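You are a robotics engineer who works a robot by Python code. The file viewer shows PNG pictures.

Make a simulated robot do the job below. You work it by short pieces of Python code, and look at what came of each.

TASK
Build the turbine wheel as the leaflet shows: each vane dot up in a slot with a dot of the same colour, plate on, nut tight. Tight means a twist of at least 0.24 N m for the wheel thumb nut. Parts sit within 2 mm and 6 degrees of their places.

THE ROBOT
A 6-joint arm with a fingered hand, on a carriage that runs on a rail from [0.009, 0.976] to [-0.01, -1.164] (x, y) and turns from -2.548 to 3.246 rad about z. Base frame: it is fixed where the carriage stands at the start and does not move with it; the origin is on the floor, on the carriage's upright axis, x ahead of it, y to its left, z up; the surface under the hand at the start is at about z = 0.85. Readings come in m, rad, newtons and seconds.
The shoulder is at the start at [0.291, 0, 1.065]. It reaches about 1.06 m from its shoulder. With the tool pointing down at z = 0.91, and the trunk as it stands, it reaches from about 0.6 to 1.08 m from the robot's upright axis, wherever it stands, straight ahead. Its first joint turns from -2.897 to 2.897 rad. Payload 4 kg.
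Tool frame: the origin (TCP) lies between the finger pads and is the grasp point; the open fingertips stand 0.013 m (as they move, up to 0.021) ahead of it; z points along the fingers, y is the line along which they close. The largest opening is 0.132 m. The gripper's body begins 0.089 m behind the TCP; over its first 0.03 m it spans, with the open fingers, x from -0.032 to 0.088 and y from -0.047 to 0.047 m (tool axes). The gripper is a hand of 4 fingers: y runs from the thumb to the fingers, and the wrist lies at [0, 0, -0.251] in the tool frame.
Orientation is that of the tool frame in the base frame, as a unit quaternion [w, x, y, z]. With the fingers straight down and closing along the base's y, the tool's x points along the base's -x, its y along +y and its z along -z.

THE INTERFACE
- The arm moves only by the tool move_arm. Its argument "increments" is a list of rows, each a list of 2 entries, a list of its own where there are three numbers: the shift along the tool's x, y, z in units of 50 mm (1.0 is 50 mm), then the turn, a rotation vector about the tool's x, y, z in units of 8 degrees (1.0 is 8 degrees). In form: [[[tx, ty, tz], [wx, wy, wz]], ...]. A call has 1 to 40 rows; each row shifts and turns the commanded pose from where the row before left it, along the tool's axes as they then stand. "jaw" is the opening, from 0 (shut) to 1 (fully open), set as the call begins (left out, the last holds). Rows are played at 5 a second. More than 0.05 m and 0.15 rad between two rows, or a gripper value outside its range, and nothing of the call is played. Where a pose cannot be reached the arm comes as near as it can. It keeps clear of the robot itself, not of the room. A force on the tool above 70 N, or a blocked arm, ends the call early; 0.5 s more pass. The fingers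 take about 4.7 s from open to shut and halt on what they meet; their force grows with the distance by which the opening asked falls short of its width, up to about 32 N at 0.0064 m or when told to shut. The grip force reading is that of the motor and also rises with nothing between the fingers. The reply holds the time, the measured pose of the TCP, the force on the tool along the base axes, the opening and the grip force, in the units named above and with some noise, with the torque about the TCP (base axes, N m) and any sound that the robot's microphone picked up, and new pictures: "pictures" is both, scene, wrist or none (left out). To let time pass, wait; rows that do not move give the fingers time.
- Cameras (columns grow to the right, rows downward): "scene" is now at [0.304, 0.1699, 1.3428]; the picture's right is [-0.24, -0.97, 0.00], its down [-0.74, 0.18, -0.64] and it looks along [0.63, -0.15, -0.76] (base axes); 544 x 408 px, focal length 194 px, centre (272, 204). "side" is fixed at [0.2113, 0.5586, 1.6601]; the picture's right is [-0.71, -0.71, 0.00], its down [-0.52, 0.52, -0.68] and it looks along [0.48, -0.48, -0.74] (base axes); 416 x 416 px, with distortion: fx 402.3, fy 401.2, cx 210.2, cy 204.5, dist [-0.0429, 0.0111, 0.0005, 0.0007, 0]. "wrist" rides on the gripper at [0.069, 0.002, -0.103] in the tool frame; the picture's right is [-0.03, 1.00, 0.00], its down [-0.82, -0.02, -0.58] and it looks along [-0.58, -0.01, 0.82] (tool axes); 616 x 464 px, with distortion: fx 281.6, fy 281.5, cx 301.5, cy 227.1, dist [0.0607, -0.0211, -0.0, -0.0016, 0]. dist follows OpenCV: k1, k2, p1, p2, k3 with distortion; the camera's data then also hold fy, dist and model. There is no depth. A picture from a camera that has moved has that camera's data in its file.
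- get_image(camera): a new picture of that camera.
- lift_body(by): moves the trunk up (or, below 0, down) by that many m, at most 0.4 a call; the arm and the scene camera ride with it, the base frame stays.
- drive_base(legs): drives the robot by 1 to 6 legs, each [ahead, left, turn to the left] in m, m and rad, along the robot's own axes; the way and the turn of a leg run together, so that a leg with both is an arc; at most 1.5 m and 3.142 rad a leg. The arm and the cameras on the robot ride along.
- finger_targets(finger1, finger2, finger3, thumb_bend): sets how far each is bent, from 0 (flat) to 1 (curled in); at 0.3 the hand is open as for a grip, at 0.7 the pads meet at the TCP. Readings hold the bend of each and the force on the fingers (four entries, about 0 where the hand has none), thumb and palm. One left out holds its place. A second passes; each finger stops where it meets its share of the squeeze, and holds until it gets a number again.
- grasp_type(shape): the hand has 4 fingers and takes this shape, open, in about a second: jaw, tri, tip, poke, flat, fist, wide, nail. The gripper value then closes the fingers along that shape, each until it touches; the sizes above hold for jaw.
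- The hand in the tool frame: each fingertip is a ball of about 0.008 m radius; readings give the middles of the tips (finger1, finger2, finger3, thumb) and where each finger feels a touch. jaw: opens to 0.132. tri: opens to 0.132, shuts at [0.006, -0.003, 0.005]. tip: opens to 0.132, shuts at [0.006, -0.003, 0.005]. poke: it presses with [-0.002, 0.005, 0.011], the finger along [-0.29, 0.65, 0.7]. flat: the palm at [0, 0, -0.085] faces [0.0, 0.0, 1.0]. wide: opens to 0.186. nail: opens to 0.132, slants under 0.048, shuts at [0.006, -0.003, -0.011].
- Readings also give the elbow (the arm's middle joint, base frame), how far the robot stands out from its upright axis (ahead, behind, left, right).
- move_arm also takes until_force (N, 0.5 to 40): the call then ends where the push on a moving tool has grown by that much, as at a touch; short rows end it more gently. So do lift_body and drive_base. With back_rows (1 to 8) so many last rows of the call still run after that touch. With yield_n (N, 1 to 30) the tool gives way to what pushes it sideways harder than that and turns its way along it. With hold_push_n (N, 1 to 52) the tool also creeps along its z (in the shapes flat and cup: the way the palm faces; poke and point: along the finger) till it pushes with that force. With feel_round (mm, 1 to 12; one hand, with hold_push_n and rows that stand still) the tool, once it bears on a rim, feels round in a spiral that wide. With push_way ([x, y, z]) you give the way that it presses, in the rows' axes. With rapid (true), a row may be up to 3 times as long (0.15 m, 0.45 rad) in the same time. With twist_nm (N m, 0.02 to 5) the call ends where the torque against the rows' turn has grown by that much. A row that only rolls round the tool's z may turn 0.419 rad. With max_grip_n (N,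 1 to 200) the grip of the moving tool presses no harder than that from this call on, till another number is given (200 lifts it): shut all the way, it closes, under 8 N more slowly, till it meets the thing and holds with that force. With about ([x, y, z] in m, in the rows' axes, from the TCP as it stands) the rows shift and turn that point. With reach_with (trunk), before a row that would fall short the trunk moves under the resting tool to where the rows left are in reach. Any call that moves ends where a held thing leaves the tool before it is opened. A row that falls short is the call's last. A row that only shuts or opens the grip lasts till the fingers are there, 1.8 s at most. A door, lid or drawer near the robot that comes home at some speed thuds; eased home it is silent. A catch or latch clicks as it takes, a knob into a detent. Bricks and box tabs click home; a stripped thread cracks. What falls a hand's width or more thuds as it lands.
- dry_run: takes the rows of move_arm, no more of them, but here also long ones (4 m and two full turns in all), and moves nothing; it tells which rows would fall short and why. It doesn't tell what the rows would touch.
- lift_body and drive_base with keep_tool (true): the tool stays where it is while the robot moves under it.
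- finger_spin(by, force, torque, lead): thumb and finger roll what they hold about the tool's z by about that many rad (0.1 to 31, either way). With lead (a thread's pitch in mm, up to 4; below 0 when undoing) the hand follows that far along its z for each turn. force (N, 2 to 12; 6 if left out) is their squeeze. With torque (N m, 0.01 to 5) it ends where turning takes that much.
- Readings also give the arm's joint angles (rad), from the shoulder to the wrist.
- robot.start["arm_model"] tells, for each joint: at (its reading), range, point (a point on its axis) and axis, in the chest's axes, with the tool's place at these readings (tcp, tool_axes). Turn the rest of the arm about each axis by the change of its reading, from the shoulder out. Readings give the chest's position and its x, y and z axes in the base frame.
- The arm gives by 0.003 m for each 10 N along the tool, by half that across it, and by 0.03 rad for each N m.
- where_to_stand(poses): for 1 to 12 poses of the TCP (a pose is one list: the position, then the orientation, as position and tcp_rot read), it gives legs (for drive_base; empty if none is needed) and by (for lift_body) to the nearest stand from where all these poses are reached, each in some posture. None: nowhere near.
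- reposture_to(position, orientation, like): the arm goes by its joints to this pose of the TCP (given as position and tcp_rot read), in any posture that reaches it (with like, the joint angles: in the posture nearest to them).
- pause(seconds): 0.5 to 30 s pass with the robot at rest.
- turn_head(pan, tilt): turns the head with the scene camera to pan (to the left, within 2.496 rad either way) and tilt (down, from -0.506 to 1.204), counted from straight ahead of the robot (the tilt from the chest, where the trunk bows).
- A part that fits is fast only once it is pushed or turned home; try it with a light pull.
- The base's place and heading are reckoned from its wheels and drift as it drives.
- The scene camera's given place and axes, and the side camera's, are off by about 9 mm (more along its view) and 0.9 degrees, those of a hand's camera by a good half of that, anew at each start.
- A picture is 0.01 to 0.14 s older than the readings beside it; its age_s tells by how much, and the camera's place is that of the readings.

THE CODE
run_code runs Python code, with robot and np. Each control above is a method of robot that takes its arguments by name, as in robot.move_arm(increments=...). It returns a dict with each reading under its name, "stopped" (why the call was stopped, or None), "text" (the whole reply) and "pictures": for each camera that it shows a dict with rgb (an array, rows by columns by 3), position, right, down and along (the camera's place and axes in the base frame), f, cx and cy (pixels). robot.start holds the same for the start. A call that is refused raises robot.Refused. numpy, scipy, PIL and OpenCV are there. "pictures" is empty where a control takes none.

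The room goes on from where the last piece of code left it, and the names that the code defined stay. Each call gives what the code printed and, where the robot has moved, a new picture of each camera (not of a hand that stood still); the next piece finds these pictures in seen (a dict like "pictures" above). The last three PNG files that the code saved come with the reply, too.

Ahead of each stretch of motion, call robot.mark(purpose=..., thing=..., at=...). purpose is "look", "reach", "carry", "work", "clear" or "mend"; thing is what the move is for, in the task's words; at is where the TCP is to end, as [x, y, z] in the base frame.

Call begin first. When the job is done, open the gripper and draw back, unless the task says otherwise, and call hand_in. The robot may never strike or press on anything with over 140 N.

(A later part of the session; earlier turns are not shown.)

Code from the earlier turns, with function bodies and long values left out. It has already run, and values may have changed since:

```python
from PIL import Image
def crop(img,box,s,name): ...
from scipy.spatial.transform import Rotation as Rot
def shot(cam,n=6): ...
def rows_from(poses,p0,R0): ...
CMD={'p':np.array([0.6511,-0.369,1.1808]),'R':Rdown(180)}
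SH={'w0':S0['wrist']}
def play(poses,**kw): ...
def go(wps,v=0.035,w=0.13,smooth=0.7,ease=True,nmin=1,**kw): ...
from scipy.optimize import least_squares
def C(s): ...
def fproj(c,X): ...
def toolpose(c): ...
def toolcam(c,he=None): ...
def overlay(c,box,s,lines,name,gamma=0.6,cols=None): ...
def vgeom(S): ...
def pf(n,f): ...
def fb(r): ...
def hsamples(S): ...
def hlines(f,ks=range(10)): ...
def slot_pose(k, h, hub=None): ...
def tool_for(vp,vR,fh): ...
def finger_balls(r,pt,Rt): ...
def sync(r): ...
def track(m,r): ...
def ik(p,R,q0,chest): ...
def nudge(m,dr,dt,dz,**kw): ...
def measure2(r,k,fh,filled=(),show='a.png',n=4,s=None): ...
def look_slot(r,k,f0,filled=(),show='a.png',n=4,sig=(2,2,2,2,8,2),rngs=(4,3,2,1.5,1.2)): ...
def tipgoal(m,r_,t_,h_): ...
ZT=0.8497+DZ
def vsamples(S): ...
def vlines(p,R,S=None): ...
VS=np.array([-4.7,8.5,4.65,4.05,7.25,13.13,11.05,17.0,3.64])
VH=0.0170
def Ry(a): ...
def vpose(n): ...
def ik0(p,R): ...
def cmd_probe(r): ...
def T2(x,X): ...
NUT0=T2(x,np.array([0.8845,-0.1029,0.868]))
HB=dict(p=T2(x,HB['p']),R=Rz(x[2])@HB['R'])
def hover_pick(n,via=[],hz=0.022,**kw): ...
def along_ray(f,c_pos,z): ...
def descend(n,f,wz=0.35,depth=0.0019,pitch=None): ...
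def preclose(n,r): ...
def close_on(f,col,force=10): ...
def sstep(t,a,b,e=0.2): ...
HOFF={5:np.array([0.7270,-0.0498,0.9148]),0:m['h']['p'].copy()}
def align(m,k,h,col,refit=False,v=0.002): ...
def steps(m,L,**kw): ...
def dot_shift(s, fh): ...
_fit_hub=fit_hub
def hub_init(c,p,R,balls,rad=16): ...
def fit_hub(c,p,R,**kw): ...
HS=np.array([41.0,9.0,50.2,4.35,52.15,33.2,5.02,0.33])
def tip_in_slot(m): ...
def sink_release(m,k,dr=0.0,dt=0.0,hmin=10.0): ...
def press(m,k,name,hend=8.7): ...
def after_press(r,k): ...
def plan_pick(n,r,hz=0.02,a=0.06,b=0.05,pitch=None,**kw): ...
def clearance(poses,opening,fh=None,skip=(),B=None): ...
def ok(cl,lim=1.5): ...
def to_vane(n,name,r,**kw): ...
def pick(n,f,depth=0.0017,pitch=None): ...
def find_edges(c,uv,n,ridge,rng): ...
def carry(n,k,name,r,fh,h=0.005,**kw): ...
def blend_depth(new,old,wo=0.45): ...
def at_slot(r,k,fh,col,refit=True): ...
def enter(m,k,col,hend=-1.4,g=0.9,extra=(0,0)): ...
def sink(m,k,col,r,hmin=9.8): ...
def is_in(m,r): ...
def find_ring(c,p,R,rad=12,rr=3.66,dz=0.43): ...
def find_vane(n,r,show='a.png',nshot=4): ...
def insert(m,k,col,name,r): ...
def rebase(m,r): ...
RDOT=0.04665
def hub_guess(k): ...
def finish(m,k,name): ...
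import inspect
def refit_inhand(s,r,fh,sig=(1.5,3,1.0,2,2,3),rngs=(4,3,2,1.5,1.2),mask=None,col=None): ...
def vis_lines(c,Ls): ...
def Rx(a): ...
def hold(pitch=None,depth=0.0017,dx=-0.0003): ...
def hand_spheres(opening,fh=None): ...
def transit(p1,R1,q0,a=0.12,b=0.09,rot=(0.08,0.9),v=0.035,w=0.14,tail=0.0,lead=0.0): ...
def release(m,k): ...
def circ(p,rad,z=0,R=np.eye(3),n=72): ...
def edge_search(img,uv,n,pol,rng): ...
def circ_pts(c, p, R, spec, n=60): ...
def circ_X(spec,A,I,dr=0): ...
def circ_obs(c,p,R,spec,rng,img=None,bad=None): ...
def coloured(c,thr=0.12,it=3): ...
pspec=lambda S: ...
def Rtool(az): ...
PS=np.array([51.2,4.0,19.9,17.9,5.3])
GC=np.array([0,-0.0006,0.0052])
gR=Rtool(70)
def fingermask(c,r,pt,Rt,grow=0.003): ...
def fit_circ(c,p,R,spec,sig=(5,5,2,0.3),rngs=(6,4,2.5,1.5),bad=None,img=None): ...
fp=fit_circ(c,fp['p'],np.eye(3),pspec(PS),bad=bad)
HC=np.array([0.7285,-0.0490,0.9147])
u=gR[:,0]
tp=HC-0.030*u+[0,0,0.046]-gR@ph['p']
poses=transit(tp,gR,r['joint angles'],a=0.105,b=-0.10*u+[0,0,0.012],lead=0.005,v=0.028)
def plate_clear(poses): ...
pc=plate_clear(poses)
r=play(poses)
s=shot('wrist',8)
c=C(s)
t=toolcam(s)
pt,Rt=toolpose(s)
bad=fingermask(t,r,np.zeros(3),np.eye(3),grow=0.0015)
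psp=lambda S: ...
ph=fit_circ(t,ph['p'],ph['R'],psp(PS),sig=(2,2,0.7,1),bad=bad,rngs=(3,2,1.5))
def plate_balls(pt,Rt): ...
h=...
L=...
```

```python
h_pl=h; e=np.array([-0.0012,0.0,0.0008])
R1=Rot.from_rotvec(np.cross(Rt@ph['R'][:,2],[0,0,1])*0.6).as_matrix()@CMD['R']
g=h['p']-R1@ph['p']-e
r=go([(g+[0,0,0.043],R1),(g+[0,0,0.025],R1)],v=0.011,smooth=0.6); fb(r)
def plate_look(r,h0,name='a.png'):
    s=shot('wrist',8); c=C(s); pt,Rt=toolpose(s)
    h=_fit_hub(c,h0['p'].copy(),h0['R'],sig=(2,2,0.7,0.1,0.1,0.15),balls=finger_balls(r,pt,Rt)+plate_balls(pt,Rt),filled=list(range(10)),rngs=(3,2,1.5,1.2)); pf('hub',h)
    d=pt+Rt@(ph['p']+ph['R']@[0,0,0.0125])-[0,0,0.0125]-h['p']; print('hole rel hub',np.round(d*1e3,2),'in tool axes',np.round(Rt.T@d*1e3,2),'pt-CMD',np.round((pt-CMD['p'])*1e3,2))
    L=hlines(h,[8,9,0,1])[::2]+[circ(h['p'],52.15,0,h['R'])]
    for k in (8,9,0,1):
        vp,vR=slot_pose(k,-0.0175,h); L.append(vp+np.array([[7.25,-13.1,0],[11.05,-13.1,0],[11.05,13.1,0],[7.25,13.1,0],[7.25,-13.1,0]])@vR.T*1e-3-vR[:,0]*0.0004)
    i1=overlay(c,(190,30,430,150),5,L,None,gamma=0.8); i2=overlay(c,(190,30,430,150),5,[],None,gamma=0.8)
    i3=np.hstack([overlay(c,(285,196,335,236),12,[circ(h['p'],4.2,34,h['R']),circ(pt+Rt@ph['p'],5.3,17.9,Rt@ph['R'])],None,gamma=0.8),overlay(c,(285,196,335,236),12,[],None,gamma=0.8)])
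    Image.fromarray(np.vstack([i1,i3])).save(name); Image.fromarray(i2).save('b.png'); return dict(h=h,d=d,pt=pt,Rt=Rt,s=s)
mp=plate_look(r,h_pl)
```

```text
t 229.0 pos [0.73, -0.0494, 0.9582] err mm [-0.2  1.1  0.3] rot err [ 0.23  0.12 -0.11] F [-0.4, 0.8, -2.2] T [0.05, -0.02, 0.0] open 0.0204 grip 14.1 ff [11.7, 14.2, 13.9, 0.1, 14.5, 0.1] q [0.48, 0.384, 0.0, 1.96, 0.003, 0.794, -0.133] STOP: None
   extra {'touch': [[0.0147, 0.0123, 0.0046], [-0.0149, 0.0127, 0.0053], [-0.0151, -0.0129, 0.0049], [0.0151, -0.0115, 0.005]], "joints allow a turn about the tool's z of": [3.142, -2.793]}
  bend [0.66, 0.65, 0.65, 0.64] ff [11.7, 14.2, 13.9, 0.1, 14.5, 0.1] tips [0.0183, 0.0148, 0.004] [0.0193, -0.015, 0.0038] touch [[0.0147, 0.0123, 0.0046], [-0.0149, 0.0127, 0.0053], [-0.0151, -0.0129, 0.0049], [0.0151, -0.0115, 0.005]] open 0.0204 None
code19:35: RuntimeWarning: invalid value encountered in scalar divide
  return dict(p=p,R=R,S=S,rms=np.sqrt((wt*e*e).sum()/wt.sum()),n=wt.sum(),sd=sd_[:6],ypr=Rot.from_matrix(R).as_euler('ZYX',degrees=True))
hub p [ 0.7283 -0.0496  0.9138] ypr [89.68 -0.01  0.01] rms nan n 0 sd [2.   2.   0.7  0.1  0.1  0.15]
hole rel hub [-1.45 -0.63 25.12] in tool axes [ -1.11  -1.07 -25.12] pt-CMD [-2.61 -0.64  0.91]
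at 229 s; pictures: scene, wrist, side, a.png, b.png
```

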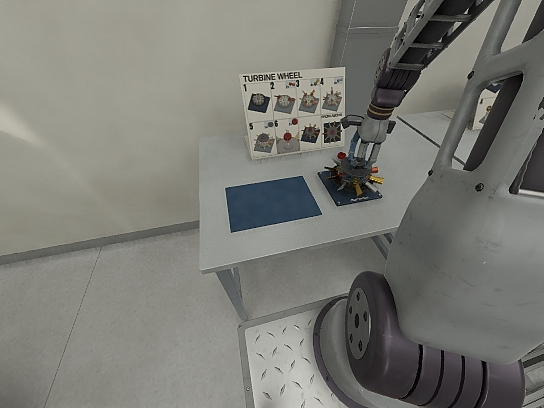

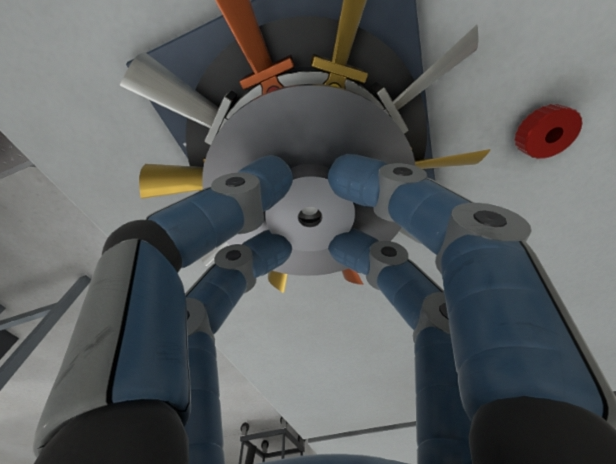

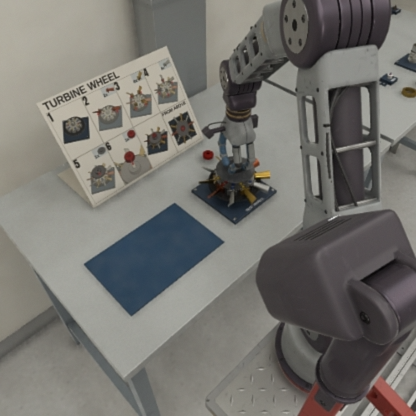

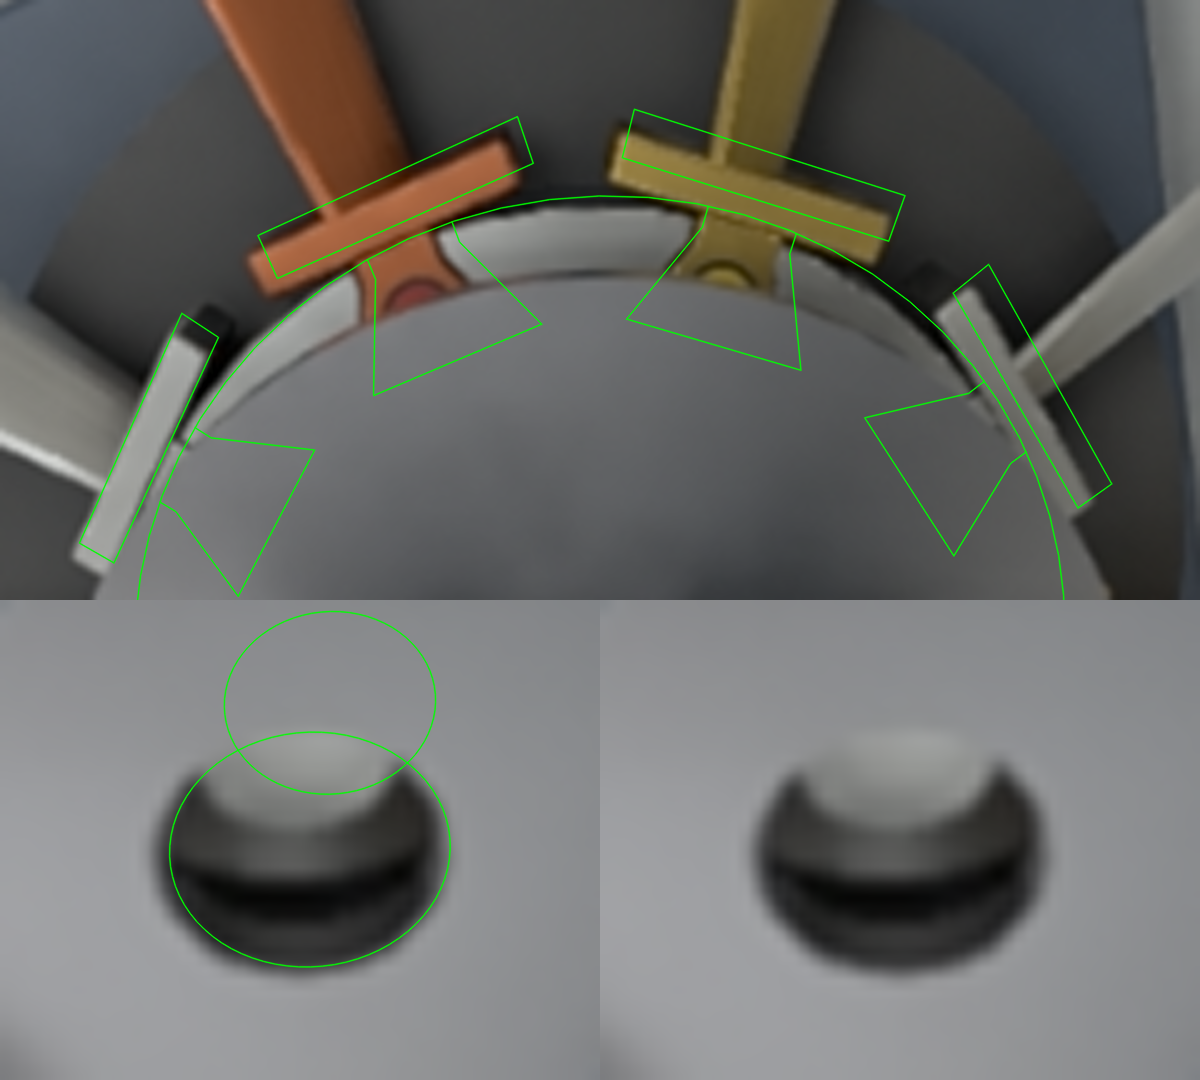

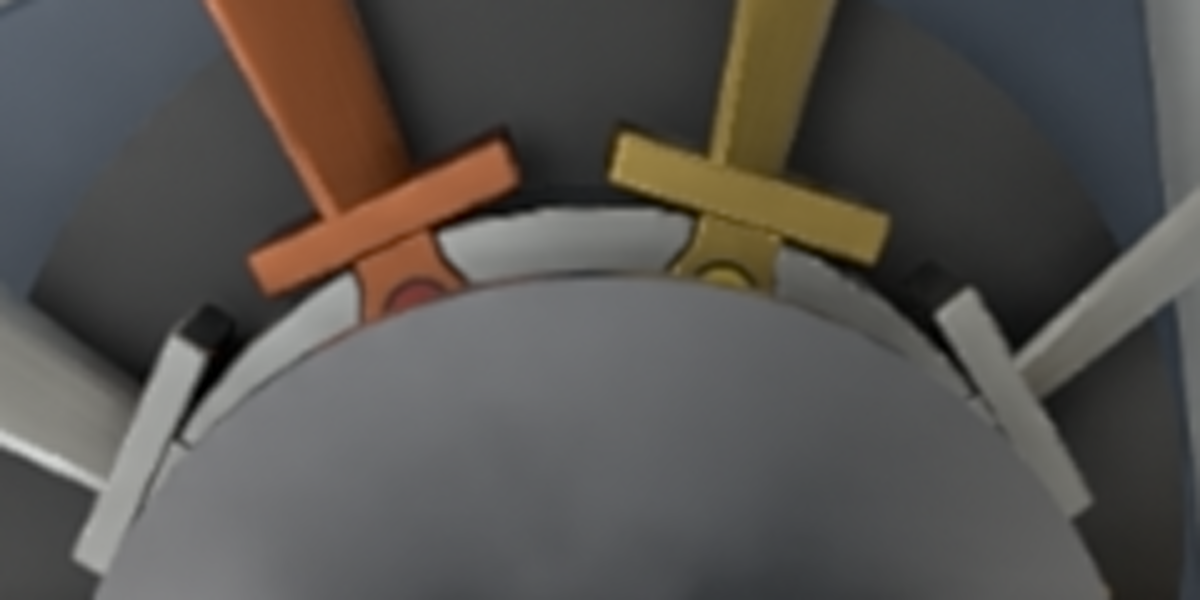

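```python
SH['pl2']=mp['s']; p0=CMD['p'].copy()
r=play([(p0-[0,0,z*1e-3],CMD['R']) for z in (1.5,3.5,6,9,12,15,18,20.5,22.5,24,25,26,26.7)],until_force=8); fb(r)
if r['stopped']: CMD['p']=cmd_probe(r)
mp=plate_look(r,h_pl)
```

```text
t 232.1 pos [0.7295, -0.0516, 0.9354] err mm [-0.7 -1.1  4.2] rot err [ 0.3   0.03 -0.11] F [0.0, 3.1, 4.8] T [0.01, 0.02, 0.0] open 0.0207 grip 14.3 ff [13.5, 14.4, 14.8, 0.1, 15.7, 0.1] q [0.48, 0.421, 0.0, 1.979, 0.003, 0.738, -0.134] STOP: None
   extra {'touch': [[0.0148, 0.0116, 0.0054], [-0.0153, 0.013, 0.0052], [-0.0142, -0.013, 0.0066], [0.0155, -0.0119, 0.0049]], "joints allow a turn about the tool's z of": [3.142, -2.793]}
  bend [0.66, 0.65, 0.65, 0.64] ff [13.5, 14.4, 14.8, 0.1, 15.7, 0.1] tips [0.0183, 0.0148, 0.004] [0.0193, -0.015, 0.0038] touch [[0.0148, 0.0116, 0.0054], [-0.0153, 0.013, 0.0052], [-0.0142, -0.013, 0.0066], [0.0155, -0.0119, 0.0049]] open 0.0207 None
hub p [ 0.7283 -0.0496  0.9138] ypr [89.68 -0.01  0.01] rms nan n 0 sd [2.   2.   0.7  0.1  0.1  0.15]
hole rel hub [ 0.15 -0.92  0.76] in tool axes [-0.82  0.46 -0.76] pt-CMD [-1.02 -0.94  3.26]
at 232 s; pictures: scene, wrist, side, a.png, b.png
```

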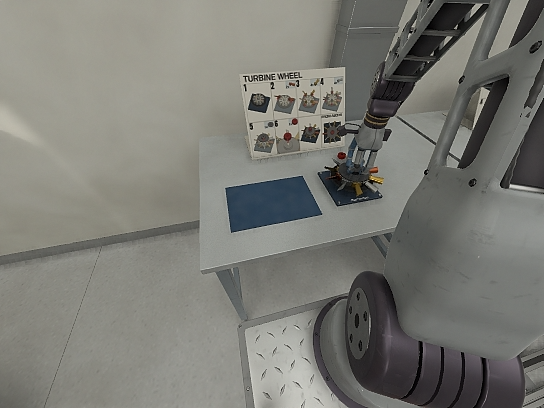

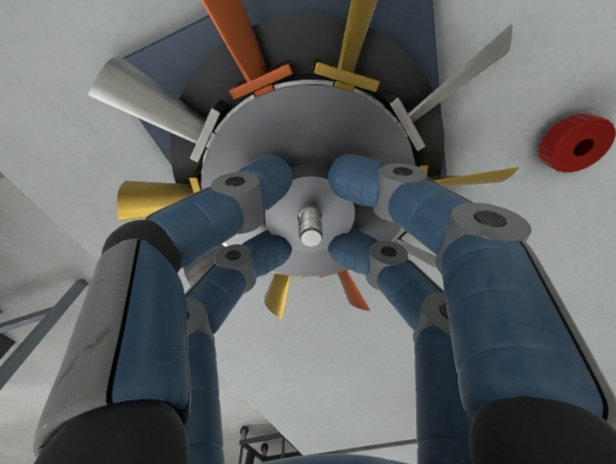

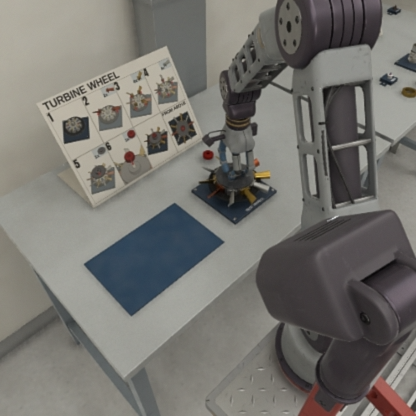

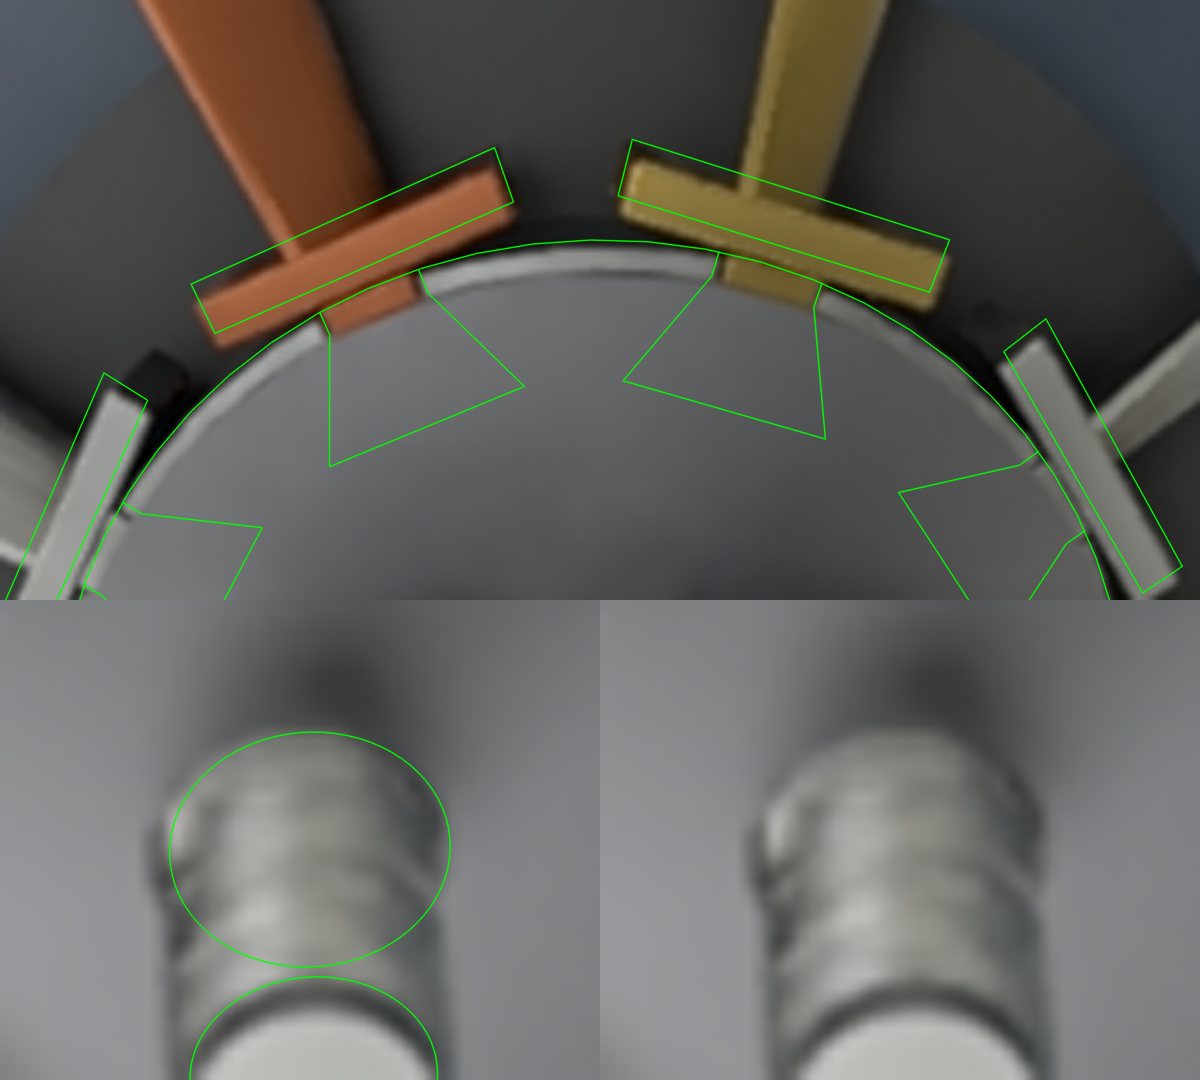

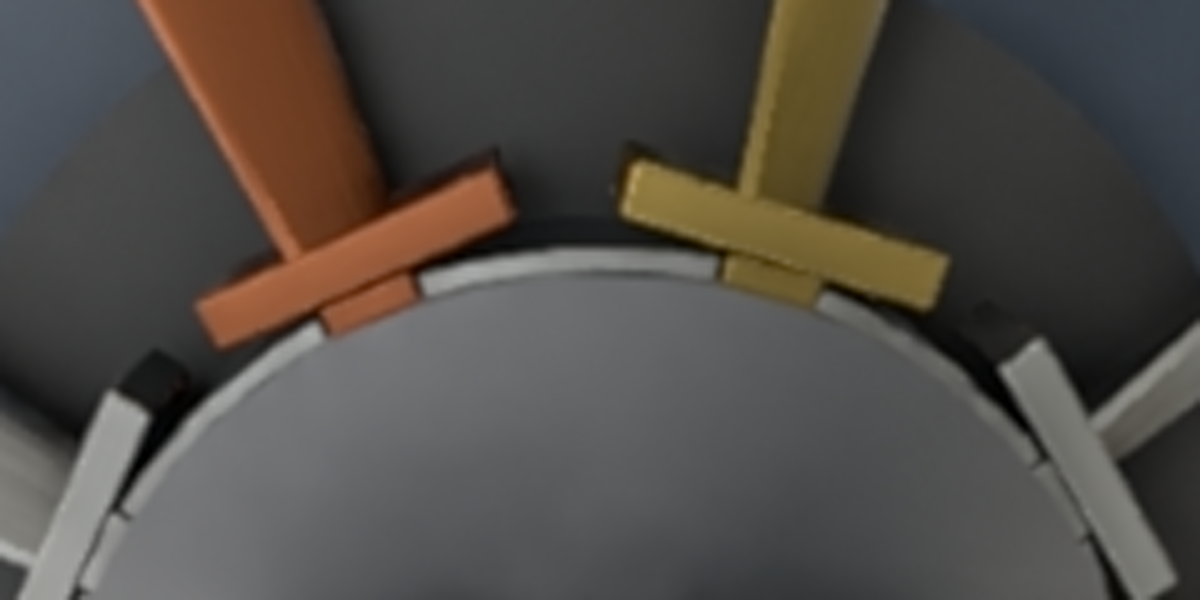

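```python
SH['pl3']=mp['s']
red=lambda c:np.clip((c['rgb'][...,1]+c['rgb'][...,2])/2,0,255)
NS=np.array([16.5,7.0,20.0,5.2])
nsp=lambda S:[(S[0],S[1],1,1),(S[0],S[2]-0.5,-1,1)]; nsh=lambda S:[(S[3],S[2],0,1)]
names=('pl1','pl2','pl3','w1','w2','b2h','b2g'); cams=[C(SH[n]) for n in names]; NP=np.array([[NUT0[0],NUT0[1]]]*len(names))
for rng in (6,4,2.5,1.5,1.2):
    ob=[(circ_obs(c,np.r_[p,ZT],np.eye(3),nsp(NS),min(rng,6 if j<3 else 3),img=red(c)),circ_obs(c,np.r_[p,ZT],np.eye(3),nsh(NS),min(rng,5 if j<3 else 1.5),img=c['rgb'][...,0])) for j,(c,p) in enumerate(zip(cams,NP))]
    def res(x):
        o=[]; Pn=x[4:].reshape(-1,2)
        for j,c in enumerate(cams):
            for sp_,(A,I,tg,n,w) in zip((nsp,nsh),ob[j]): o.append(((fproj(c,np.r_[Pn[j],ZT]+circ_X(sp_(x[:4]),A,I))-tg)*n).sum(1)*w*(0 if (j>4 and sp_ is nsh) else 1 if j<5 else 0.5))
        return np.r_[np.concatenate(o),((Pn-Pn.mean(0))*1e3*0.4).ravel()]
    so=least_squares(res,np.r_[NS,NP.ravel()],loss='soft_l1',f_scale=0.3,x_scale=[1]*4+[1e-3]*NP.size); NS=so.x[:4]; NP=so.x[4:].reshape(-1,2)
print(NS,NP)
ims=[]
for j in (0,2,4,6):
    c=cams[j]; p0=np.r_[NP[j],ZT]; uv=fproj(c,np.r_[circ(p0,19),circ(p0,19,20)]); hw=int(np.ptp(uv,axis=0).max()/2)+3; cu=(uv.min(0)+uv.max(0))/2; box=(cu[0]-hw,cu[1]-hw,cu[0]+hw,cu[1]+hw)
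    im=overlay(c,box,400/(2*hw),[circ(p0,a,b) for a,b,_,_ in nsp(NS)+nsh(NS)]+[circ(p0,8,0)],None); o=np.zeros((405,405,3),np.uint8); o[:im.shape[0],:im.shape[1]]=im[:405,:405]; ims.append(o)
Image.fromarray(np.hstack(ims)).save('c.png')
robot.mark(purpose='clear',thing='plate',at=list(map(float,CMD['p']+[0,0,0.02])))
p0=CMD['p'].copy(); r=play([(p0+[0,0,z*1e-3],CMD['R']) for z in (1.0,2.0,2.6,4.0,8.0)],jaw=0.29); fb(r)
s=shot('wrist',8); SH['pl4']=s; crop(s['rgb'],(140,30,480,330),4,'a.png')
```

```text
[16.2538  8.0428 20.3829  5.1619] [[ 0.8848 -0.1019]
 [ 0.8836 -0.1026]
 [ 0.885  -0.1022]
 [ 0.8832 -0.104 ]
 [ 0.8842 -0.1013]
 [ 0.8848 -0.0998]
 [ 0.8845 -0.1035]]
t 235.5 pos [0.7296, -0.0509, 0.9383] err mm [-0.6 -0.4 -0.9] rot err [ 0.14  0.06 -0.11] F [-0.3, 0.1, -0.2] T [0.01, -0.01, 0.0] open 0.0378 grip 0.0 ff [0.0, 0.0, 0.0, 0.0, 0.0, 0.0] q [0.482, 0.414, 0.0, 1.976, 0.003, 0.749, -0.134] STOP: None
   extra {"joints allow a turn about the tool's z of": [3.142, -2.793]}
  bend [0.58, 0.58, 0.58, 0.58] ff [0.0, 0.0, 0.0, 0.0, 0.0, 0.0] tips [0.0182, 0.0276, 0.0055] [0.0182, -0.0273, 0.0051] touch None open 0.0378 None
at 236 s; pictures: scene, wrist, side, c.png, a.png
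```

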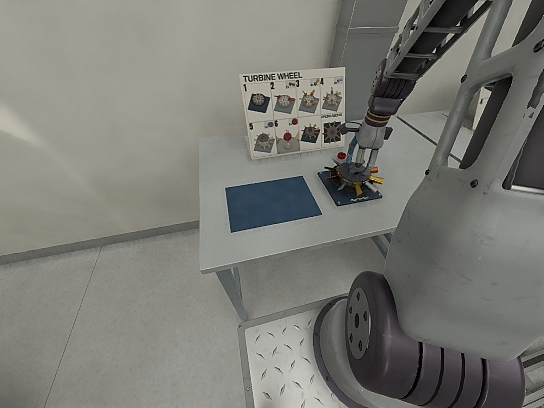

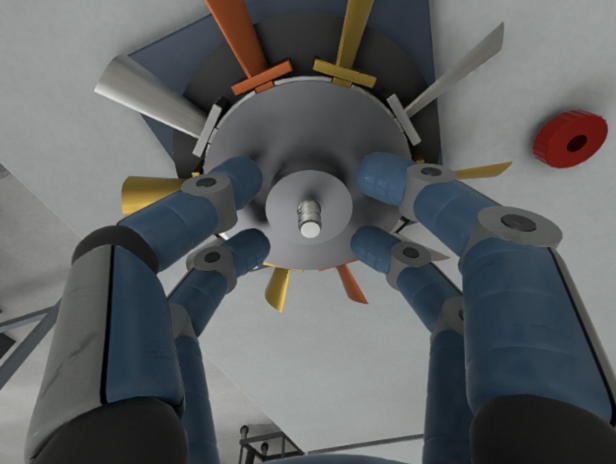

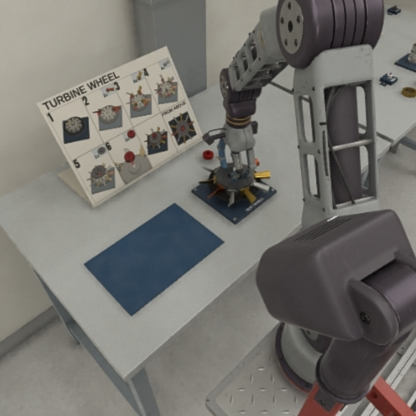

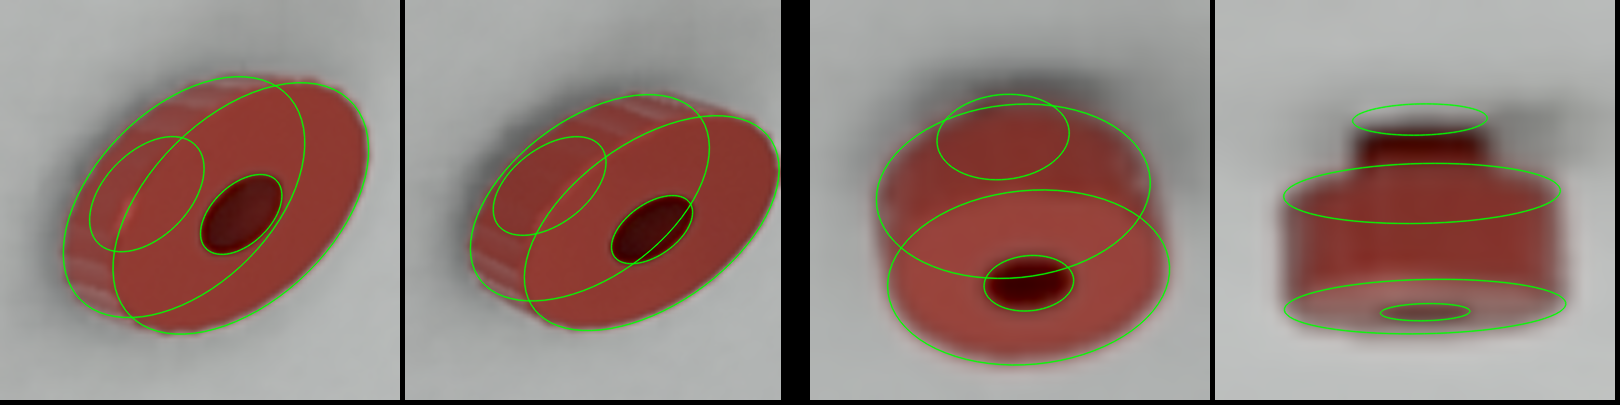

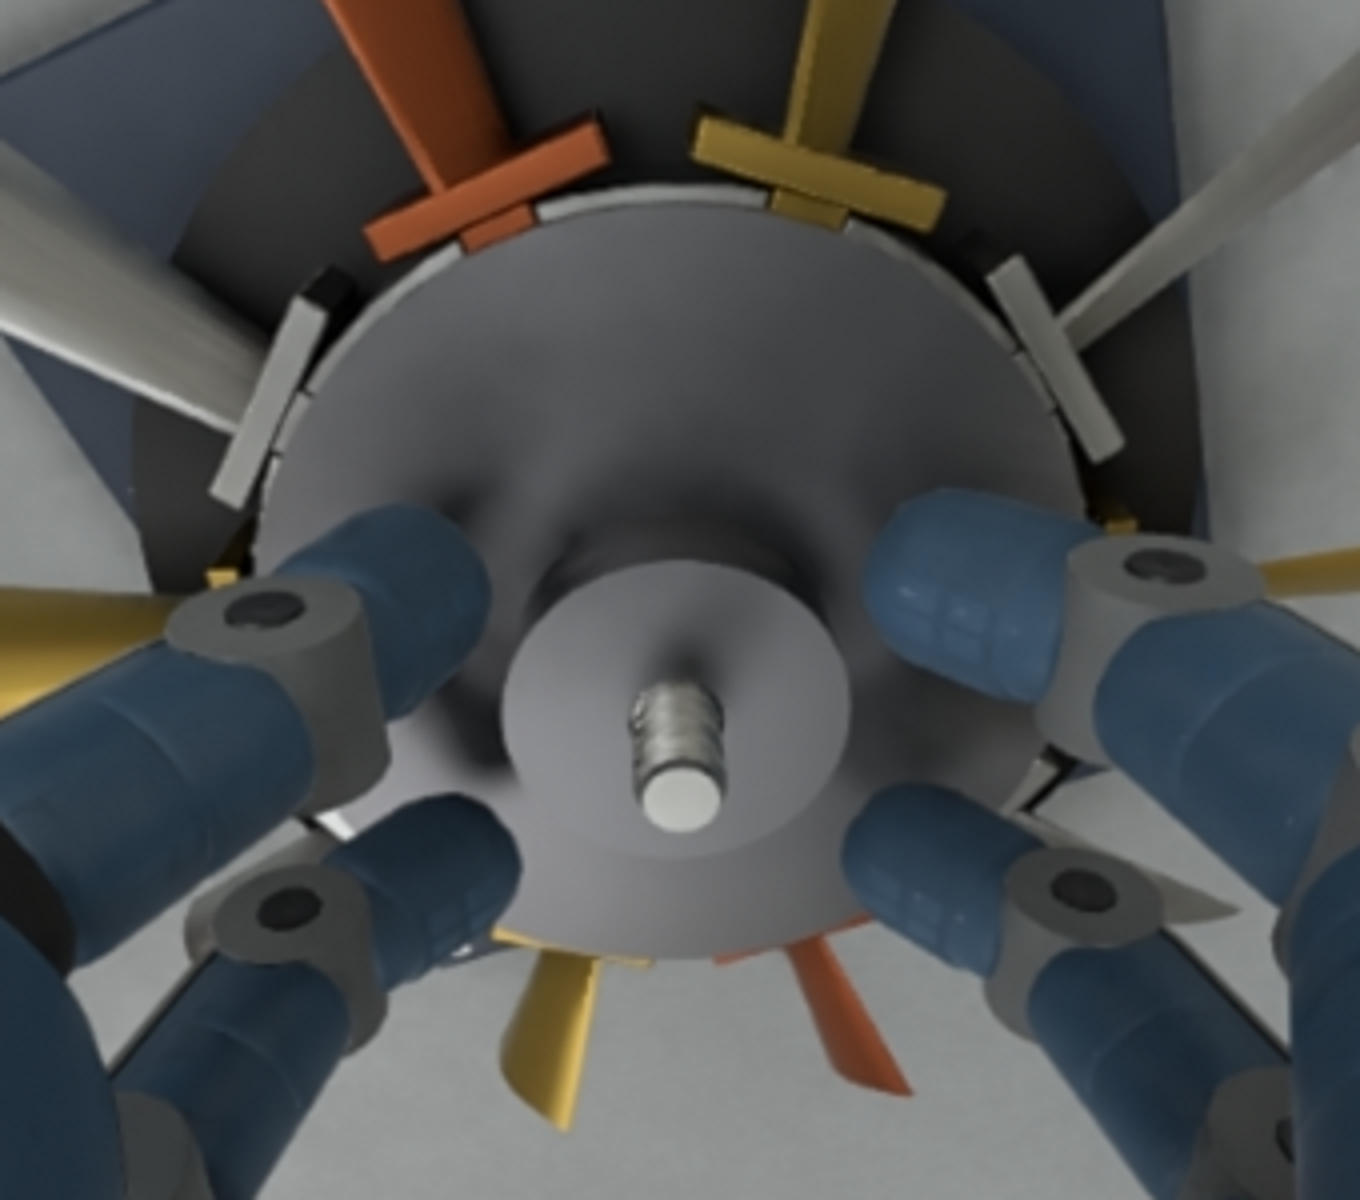

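```python
s=SH['pl4']; c=C(s); pt,Rt=toolpose(s); bad=fingermask(c,r,pt,Rt,grow=0.002)
psq=lambda S:[(S[0],S[1],1,1),(S[0],S[1],-1,0),(S[2],S[3],1,-1),(S[2],S[3],-1,0)]
fp=fit_circ(c,h_pl['p'],np.eye(3),psq(PS),sig=(3,3,2,0.3),bad=bad,rngs=(3,2,1.5))
def stud_top(c,p,R=np.eye(3),z0=34):
    f=fit_circ(c,p+R@[0,0,z0*1e-3],R,[(4.2,0,0,0)],sig=(2,2,0.01,0.01),rngs=(2,1.5,1.2)); o=c['position']; v=f['p']-o; A_=np.c_[v,-R[:,2]]; x=np.linalg.lstsq(A_,p-o,rcond=None)[0]; return x[1]*1e3,np.linalg.norm(A_@x-(p-o))*1e3
print('stud top over plate bottom',stud_top(c,fp['p'],fp['R']))
for n in ('s3','s1','p6'):
    c_=C(SH[n]); h=fit_hub(c_,HB['p'].copy()+[0.000,0.001,0],HB['R'],sig=(3,3,3,0.15,0.15,0.3),filled=list(range(10))); print(n,'stud top over hub',stud_top(c_,h['p'],h['R']))
L=[circ(fp['p'],a,b,fp['R']) for a,b,_,_ in psq(PS)]+[circ(fp['p'],4.2,34,fp['R'])]
for k in range(10):
    vp,vR=slot_pose(k,-0.0175,dict(p=fp['p'],R=HB['R'])); L.append(vp+np.array([[7.25,-13.1,0],[11.05,-13.1,0],[11.05,13.1,0],[7.25,13.1,0],[7.25,-13.1,0]])@vR.T*1e-3-vR[:,0]*0.001)
overlay(c,(170,40,450,290),5,L,'a.png',gamma=0.8)
NU=np.array([0.8835,-0.1025,ZT]); gR=Rtool(155); gp=NU+[0,0,0.0145]-gR@GC
poses=transit(gp+[0,0,0.024],gR,r['joint angles'],a=0.075,b=[0.01,0,0.10],tail=0.006,w=0.145,rot=(0.05,0.9))
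print(clearance(poses[1:],0.038)); print([clearance([p_],0.038)['stud'][0] for p_ in poses]); print([clearance([p_],0.038)['seated'][0] for p_ in poses],clearance([(gp,gR)],0.038))
print(robot.dry_run(increments=rows_from(poses,CMD['p'],CMD['R']))['text'])
```

```text
fit p [ 0.7273 -0.0489  0.9183] axis [-0.001  0.002  1.   ] rms 0.36 n 85 sd [0.05 0.04 0.09 0.11 0.16] per circle [(0.15, 24), (0.21, 10), (-0.03, 29), (-0.07, 20)]
  fit p [ 0.7274 -0.0484  0.9523] axis [-0.001  0.002  1.   ] rms 0.38 n 24 sd [0.06 0.06 0.01 0.01 0.01] per circle [(0.36, 24)]
stud top over plate bottom (np.float64(33.378214350585935), np.float64(0.024109836203839982))
  fit p [ 0.7296 -0.0489  0.9489] axis [-0.005 -0.002  1.   ] rms 0.46 n 22 sd [0.03 0.03 0.01 0.01 0.01] per circle [(0.29, 22)]
s3 stud top over hub (np.float64(34.06311774084713), np.float64(0.08910758299859384))
  fit p [ 0.7312 -0.0497  0.948 ] axis [-0.002  0.005  1.   ] rms 0.28 n 24 sd [0.03 0.03 0.01 0.01 0.01] per circle [(0.25, 24)]
s1 stud top over hub (np.float64(34.19092899601474), np.float64(0.18538365856266337))
  fit p [ 0.7261 -0.0499  0.9502] axis [-0.002 -0.     1.   ] rms 0.46 n 16 sd [0.04 0.03 0.01 0.01 0.01] per circle [(-0.09, 15)]
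p6 stud top over hub (np.float64(33.13377990082487), np.float64(0.0232181843137544))
 plan rows 16 turn 85 j7 [-1.58 -0.13] j6 min 0.77 max dq 0.14 top z 0.987
{'stud': (12.1, 0), 'hub': (36.6, 0), 'seated': (31.4, (10, 7)), 'leaflet': (52.5, 14)}
[14.8, 12.1, 13.8, 17.9, 24.1, 33.6, 46.0, 60.2, 75.3, 89.3, 101.5, 100.2, 88.4, 80.4, 78.4, 77.2]
[21.5, 37.9, 48.6, 54.4, 57.8, 59.1, 58.0, 54.7, 49.1, 41.4, 34.8, 31.4, 32.6, 32.5, 32.6, 32.9] {'stud': (67.3, 0), 'hub': (51.0, 0), 'seated': (36.8, (0, 7)), 'leaflet': (42.2, 0)}
every row is in reach
fingertips at the last pose, as now bent (base frame): [[0.878, -0.07, 0.889], [0.911, -0.084, 0.889], [0.888, -0.134, 0.89], [0.855, -0.118, 0.89]]
at 236 s; pictures: scene, wrist, side, a.png
```

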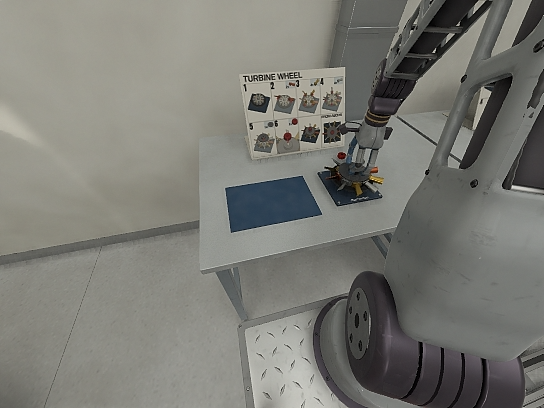

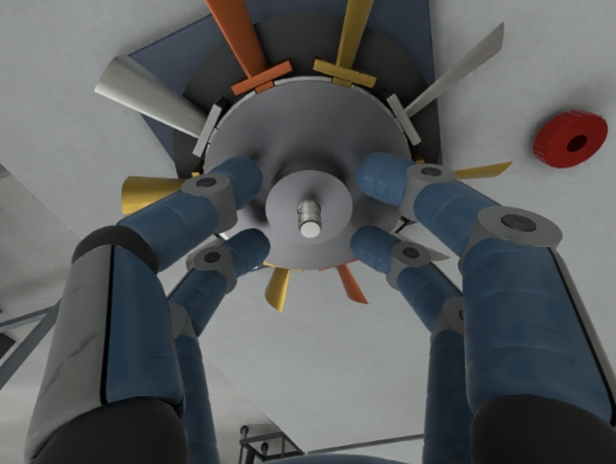

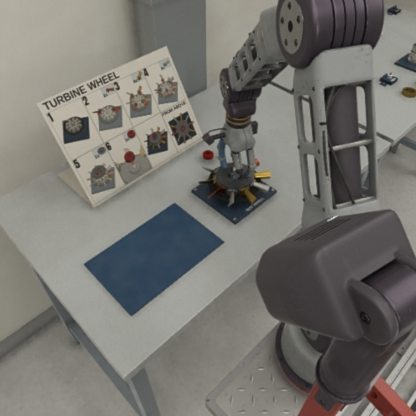

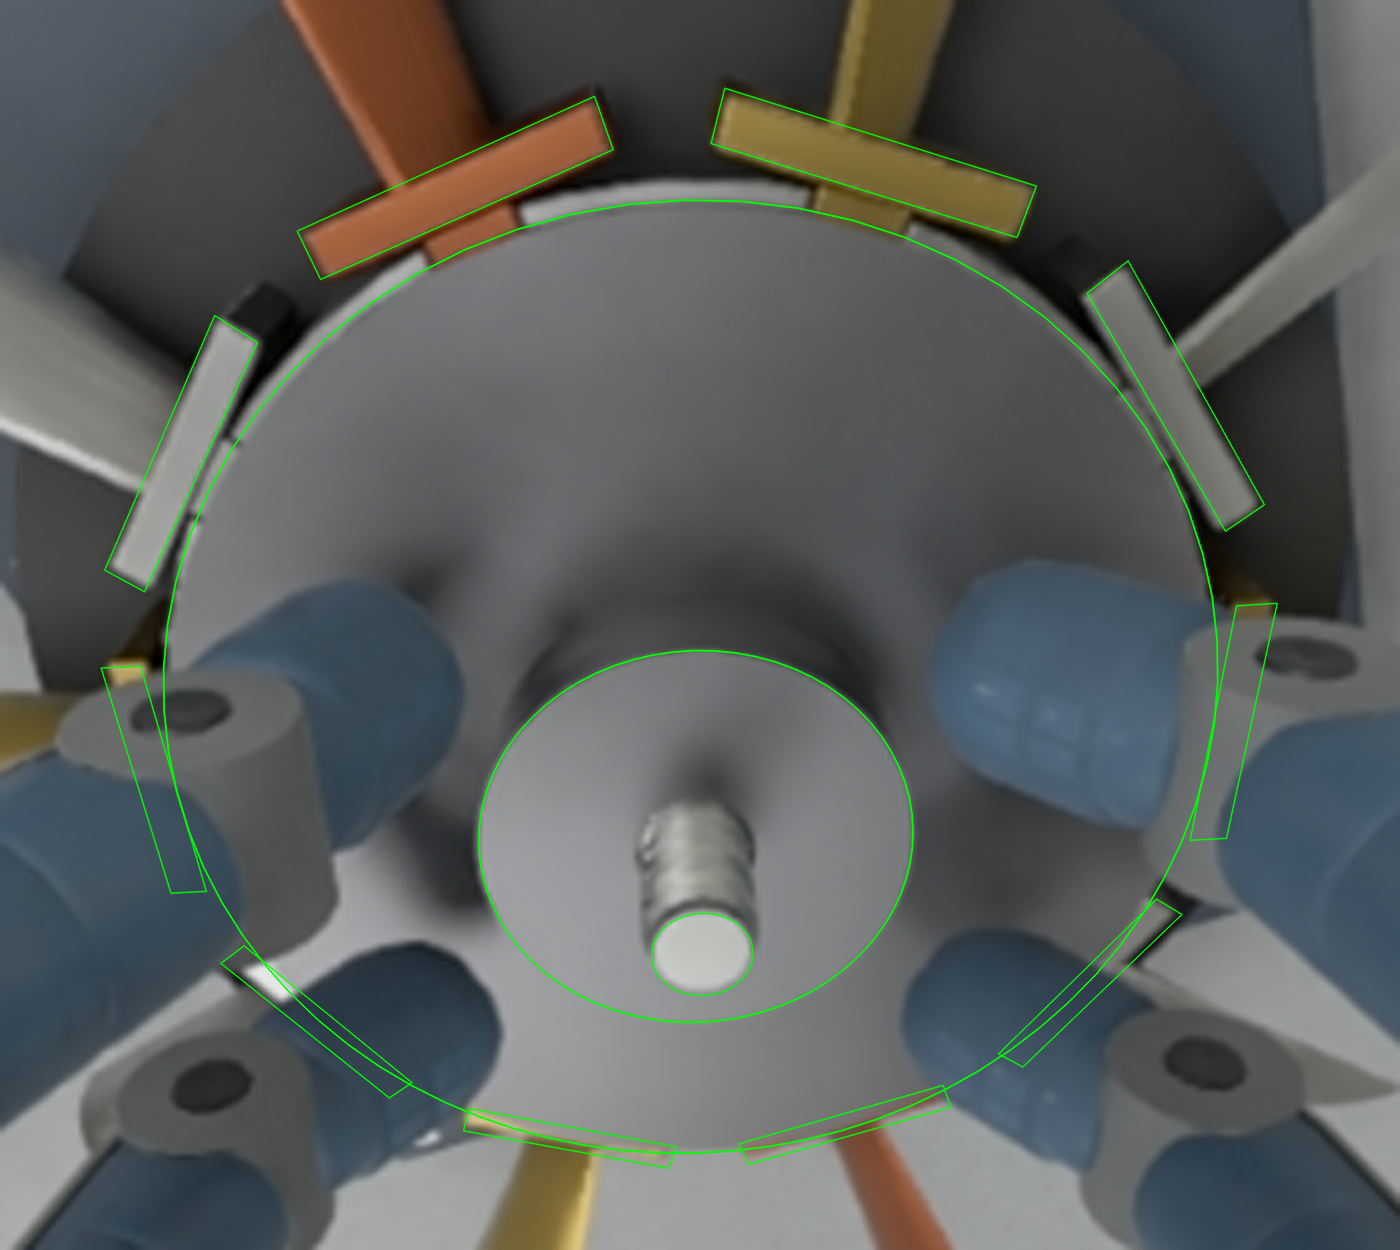

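```python
for n,rr_ in (('plh',dict(fingertips=[[.018,.030,.005],[-.018,.030,.005],[-.018,-.030,.005],[.018,-.030,.005]])),('pl3',dict(fingertips=[[.018,.015,.005],[-.018,.017,.005],[-.018,-.017,.005],[.018,-.015,.005]])),('pl4',r)):
    s=SH[n]; t=toolcam(s); p_,R_=toolpose(s); p0=R_.T@((np.array([0.680,-0.2411,ZT]) if n=='plh' else np.array([0.728,-0.0495,0.9155]))-p_)
    print(n,np.round(p_,4)); fit_circ(t,p0,R_.T,psq(PS),sig=(3,3,3,0.3),bad=fingermask(t,rr_,np.zeros(3),np.eye(3),grow=0.002),rngs=(4,3,2,1.5))
```

```text
plh [ 0.6788 -0.2437  0.894 ]
  fit p [0.0035 0.0003 0.0402] axis [-0.003 -0.003 -1.   ] rms 0.24 n 87 sd [0.04 0.06 0.1  0.11 0.19] per circle [(0.03, 26), (0.36, 8), (-0.04, 30), (-0.16, 21)]
pl3 [ 0.7291 -0.0515  0.9345]
  fit p [ 0.0013 -0.0014  0.0183] axis [ 0.001  0.004 -1.   ] rms 0.44 n 47 sd [0.04 0.06 0.11 0.14 0.22] per circle [(0.07, 26), (-0.27, 10), (0.03, 6), (-0.03, 4)]
pl4 [ 0.7282 -0.0512  0.9417]
  fit p [ 0.0019 -0.0017  0.0232] axis [ 0.001  0.003 -1.   ] rms 0.36 n 85 sd [0.04 0.05 0.09 0.1  0.17] per circle [(0.18, 26), (-0.12, 11), (-0.02, 28), (-0.04, 20)]
at 236 s; pictures: none, as the robot has not moved
```

```python
robot.mark(purpose='reach',thing='wheel thumb nut',at=list(map(float,gp)))
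r=play(poses); fb(r)
def fit_nut(c,p,R,bad,sig=(5,5,1,0.2),rngs=(7,4,2.5,1.5),shape=False):
    p=np.array(p,float); pp=p.copy(); Rp=R.copy(); S=NS.copy(); redness=np.clip(-(c['rgb'][...,0]-c['rgb'][...,1:].mean(2))/(c['rgb'].mean(2)+30)*90,-255,255)
    for rng in rngs:
        ob=[circ_obs(c,p,R,nsp(S),rng,img=redness,bad=bad),circ_obs(c,p,R,nsh(S),min(rng,5),img=c['rgb'][...,0],bad=bad)]
        un=lambda x:(p+x[:3]*1e-3,R@Rot.from_rotvec(np.radians([x[3],x[4],0])).as_matrix(),S+(x[5:] if shape else 0))
        def err(p2,R2,S2): return np.concatenate([((fproj(c,p2+circ_X(sp_(S2),A,I)@R2.T)-tg)*n).sum(1) for sp_,(A,I,tg,n,w) in zip((nsp,nsh),ob)])
        w=np.concatenate([o[4] for o in ob])
        def res(x):
            p2,R2,S2=un(x); e=err(p2,R2,S2)/0.4; e=np.sign(e)*np.sqrt(2*np.log1p(e*e/2)) if rng<3 else e/2
            return np.r_[e*w,Rp.T@(p2-pp)*1e3/np.array(sig[:3]),np.degrees(Rot.from_matrix(Rp.T@R2).as_rotvec()[:2])/sig[3],(S2-NS)/0.7]
        so=least_squares(res,np.zeros(9 if shape else 5)); p,R,S=un(so.x)
    e=err(p,R,S); print('  nut p',np.round(p,4),'axis',np.round(R[:,2],3),'rms %.2f n %.0f'%(np.sqrt((w*e*e).sum()/w.sum()),w.sum()),'S',np.round(S,2)); return dict(p=p,R=R,S=S)
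def nlines(f): return [circ(f['p'],a,b,f['R']) for a,b,_,_ in nsp(f['S'])+nsh(f['S'])]
def nshow(c,f,name='a.png',extra=(),half=55):
    u=fproj(c,f['p']+f['R'][:,2]*0.015).astype(int); box=(u[0]-half,u[1]-half,u[0]+half,u[1]+half); Image.fromarray(np.hstack([overlay(c,box,330//half,nlines(f)+list(extra),None,gamma=0.7),overlay(c,box,330//half,[],None,gamma=0.7)])).save(name)
s=shot('wrist',6); SH['nh']=s; c=C(s); pt,Rt=toolpose(s); bad=fingermask(c,r,pt,Rt,grow=0.002); print(pt)
fn=fit_nut(c,NU,np.eye(3),bad); fit_nut(c,fn['p'],np.eye(3),bad,shape=True); nshow(c,fn)
```

```text
t 239.0 pos [0.8827, -0.1023, 0.8942] err mm [-1.1 -0.3 -1.3] rot err [ 0.34 -0.07  0.18] F [-0.1, -0.5, 0.2] T [-0.02, 0.02, 0.03] open 0.0378 grip 0.1 ff [0.1, 0.1, 0.0, 0.0, 0.1, 0.1] q [0.443, 0.785, 0.0, 1.422, 0.005, 0.935, -1.588] STOP: None
   extra {"joints allow a turn about the tool's z of": [4.538, -1.396]}
  bend [0.58, 0.58, 0.58, 0.58] ff [0.1, 0.1, 0.0, 0.0, 0.1, 0.1] tips [0.0182, 0.0276, 0.0055] [0.0182, -0.0273, 0.0051] touch None open 0.0378 None
[ 0.8834 -0.1034  0.8942]
  nut p [ 0.8858 -0.1051  0.8507] axis [ 0.002 -0.001  1.   ] rms 0.20 n 84 S [16.25  8.04 20.38  5.16]
  nut p [ 0.8857 -0.105   0.8507] axis [ 0.002 -0.001  1.   ] rms 0.19 n 84 S [16.05  7.71 20.74  5.23]
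at 239 s; pictures: scene, wrist, side, a.png
```

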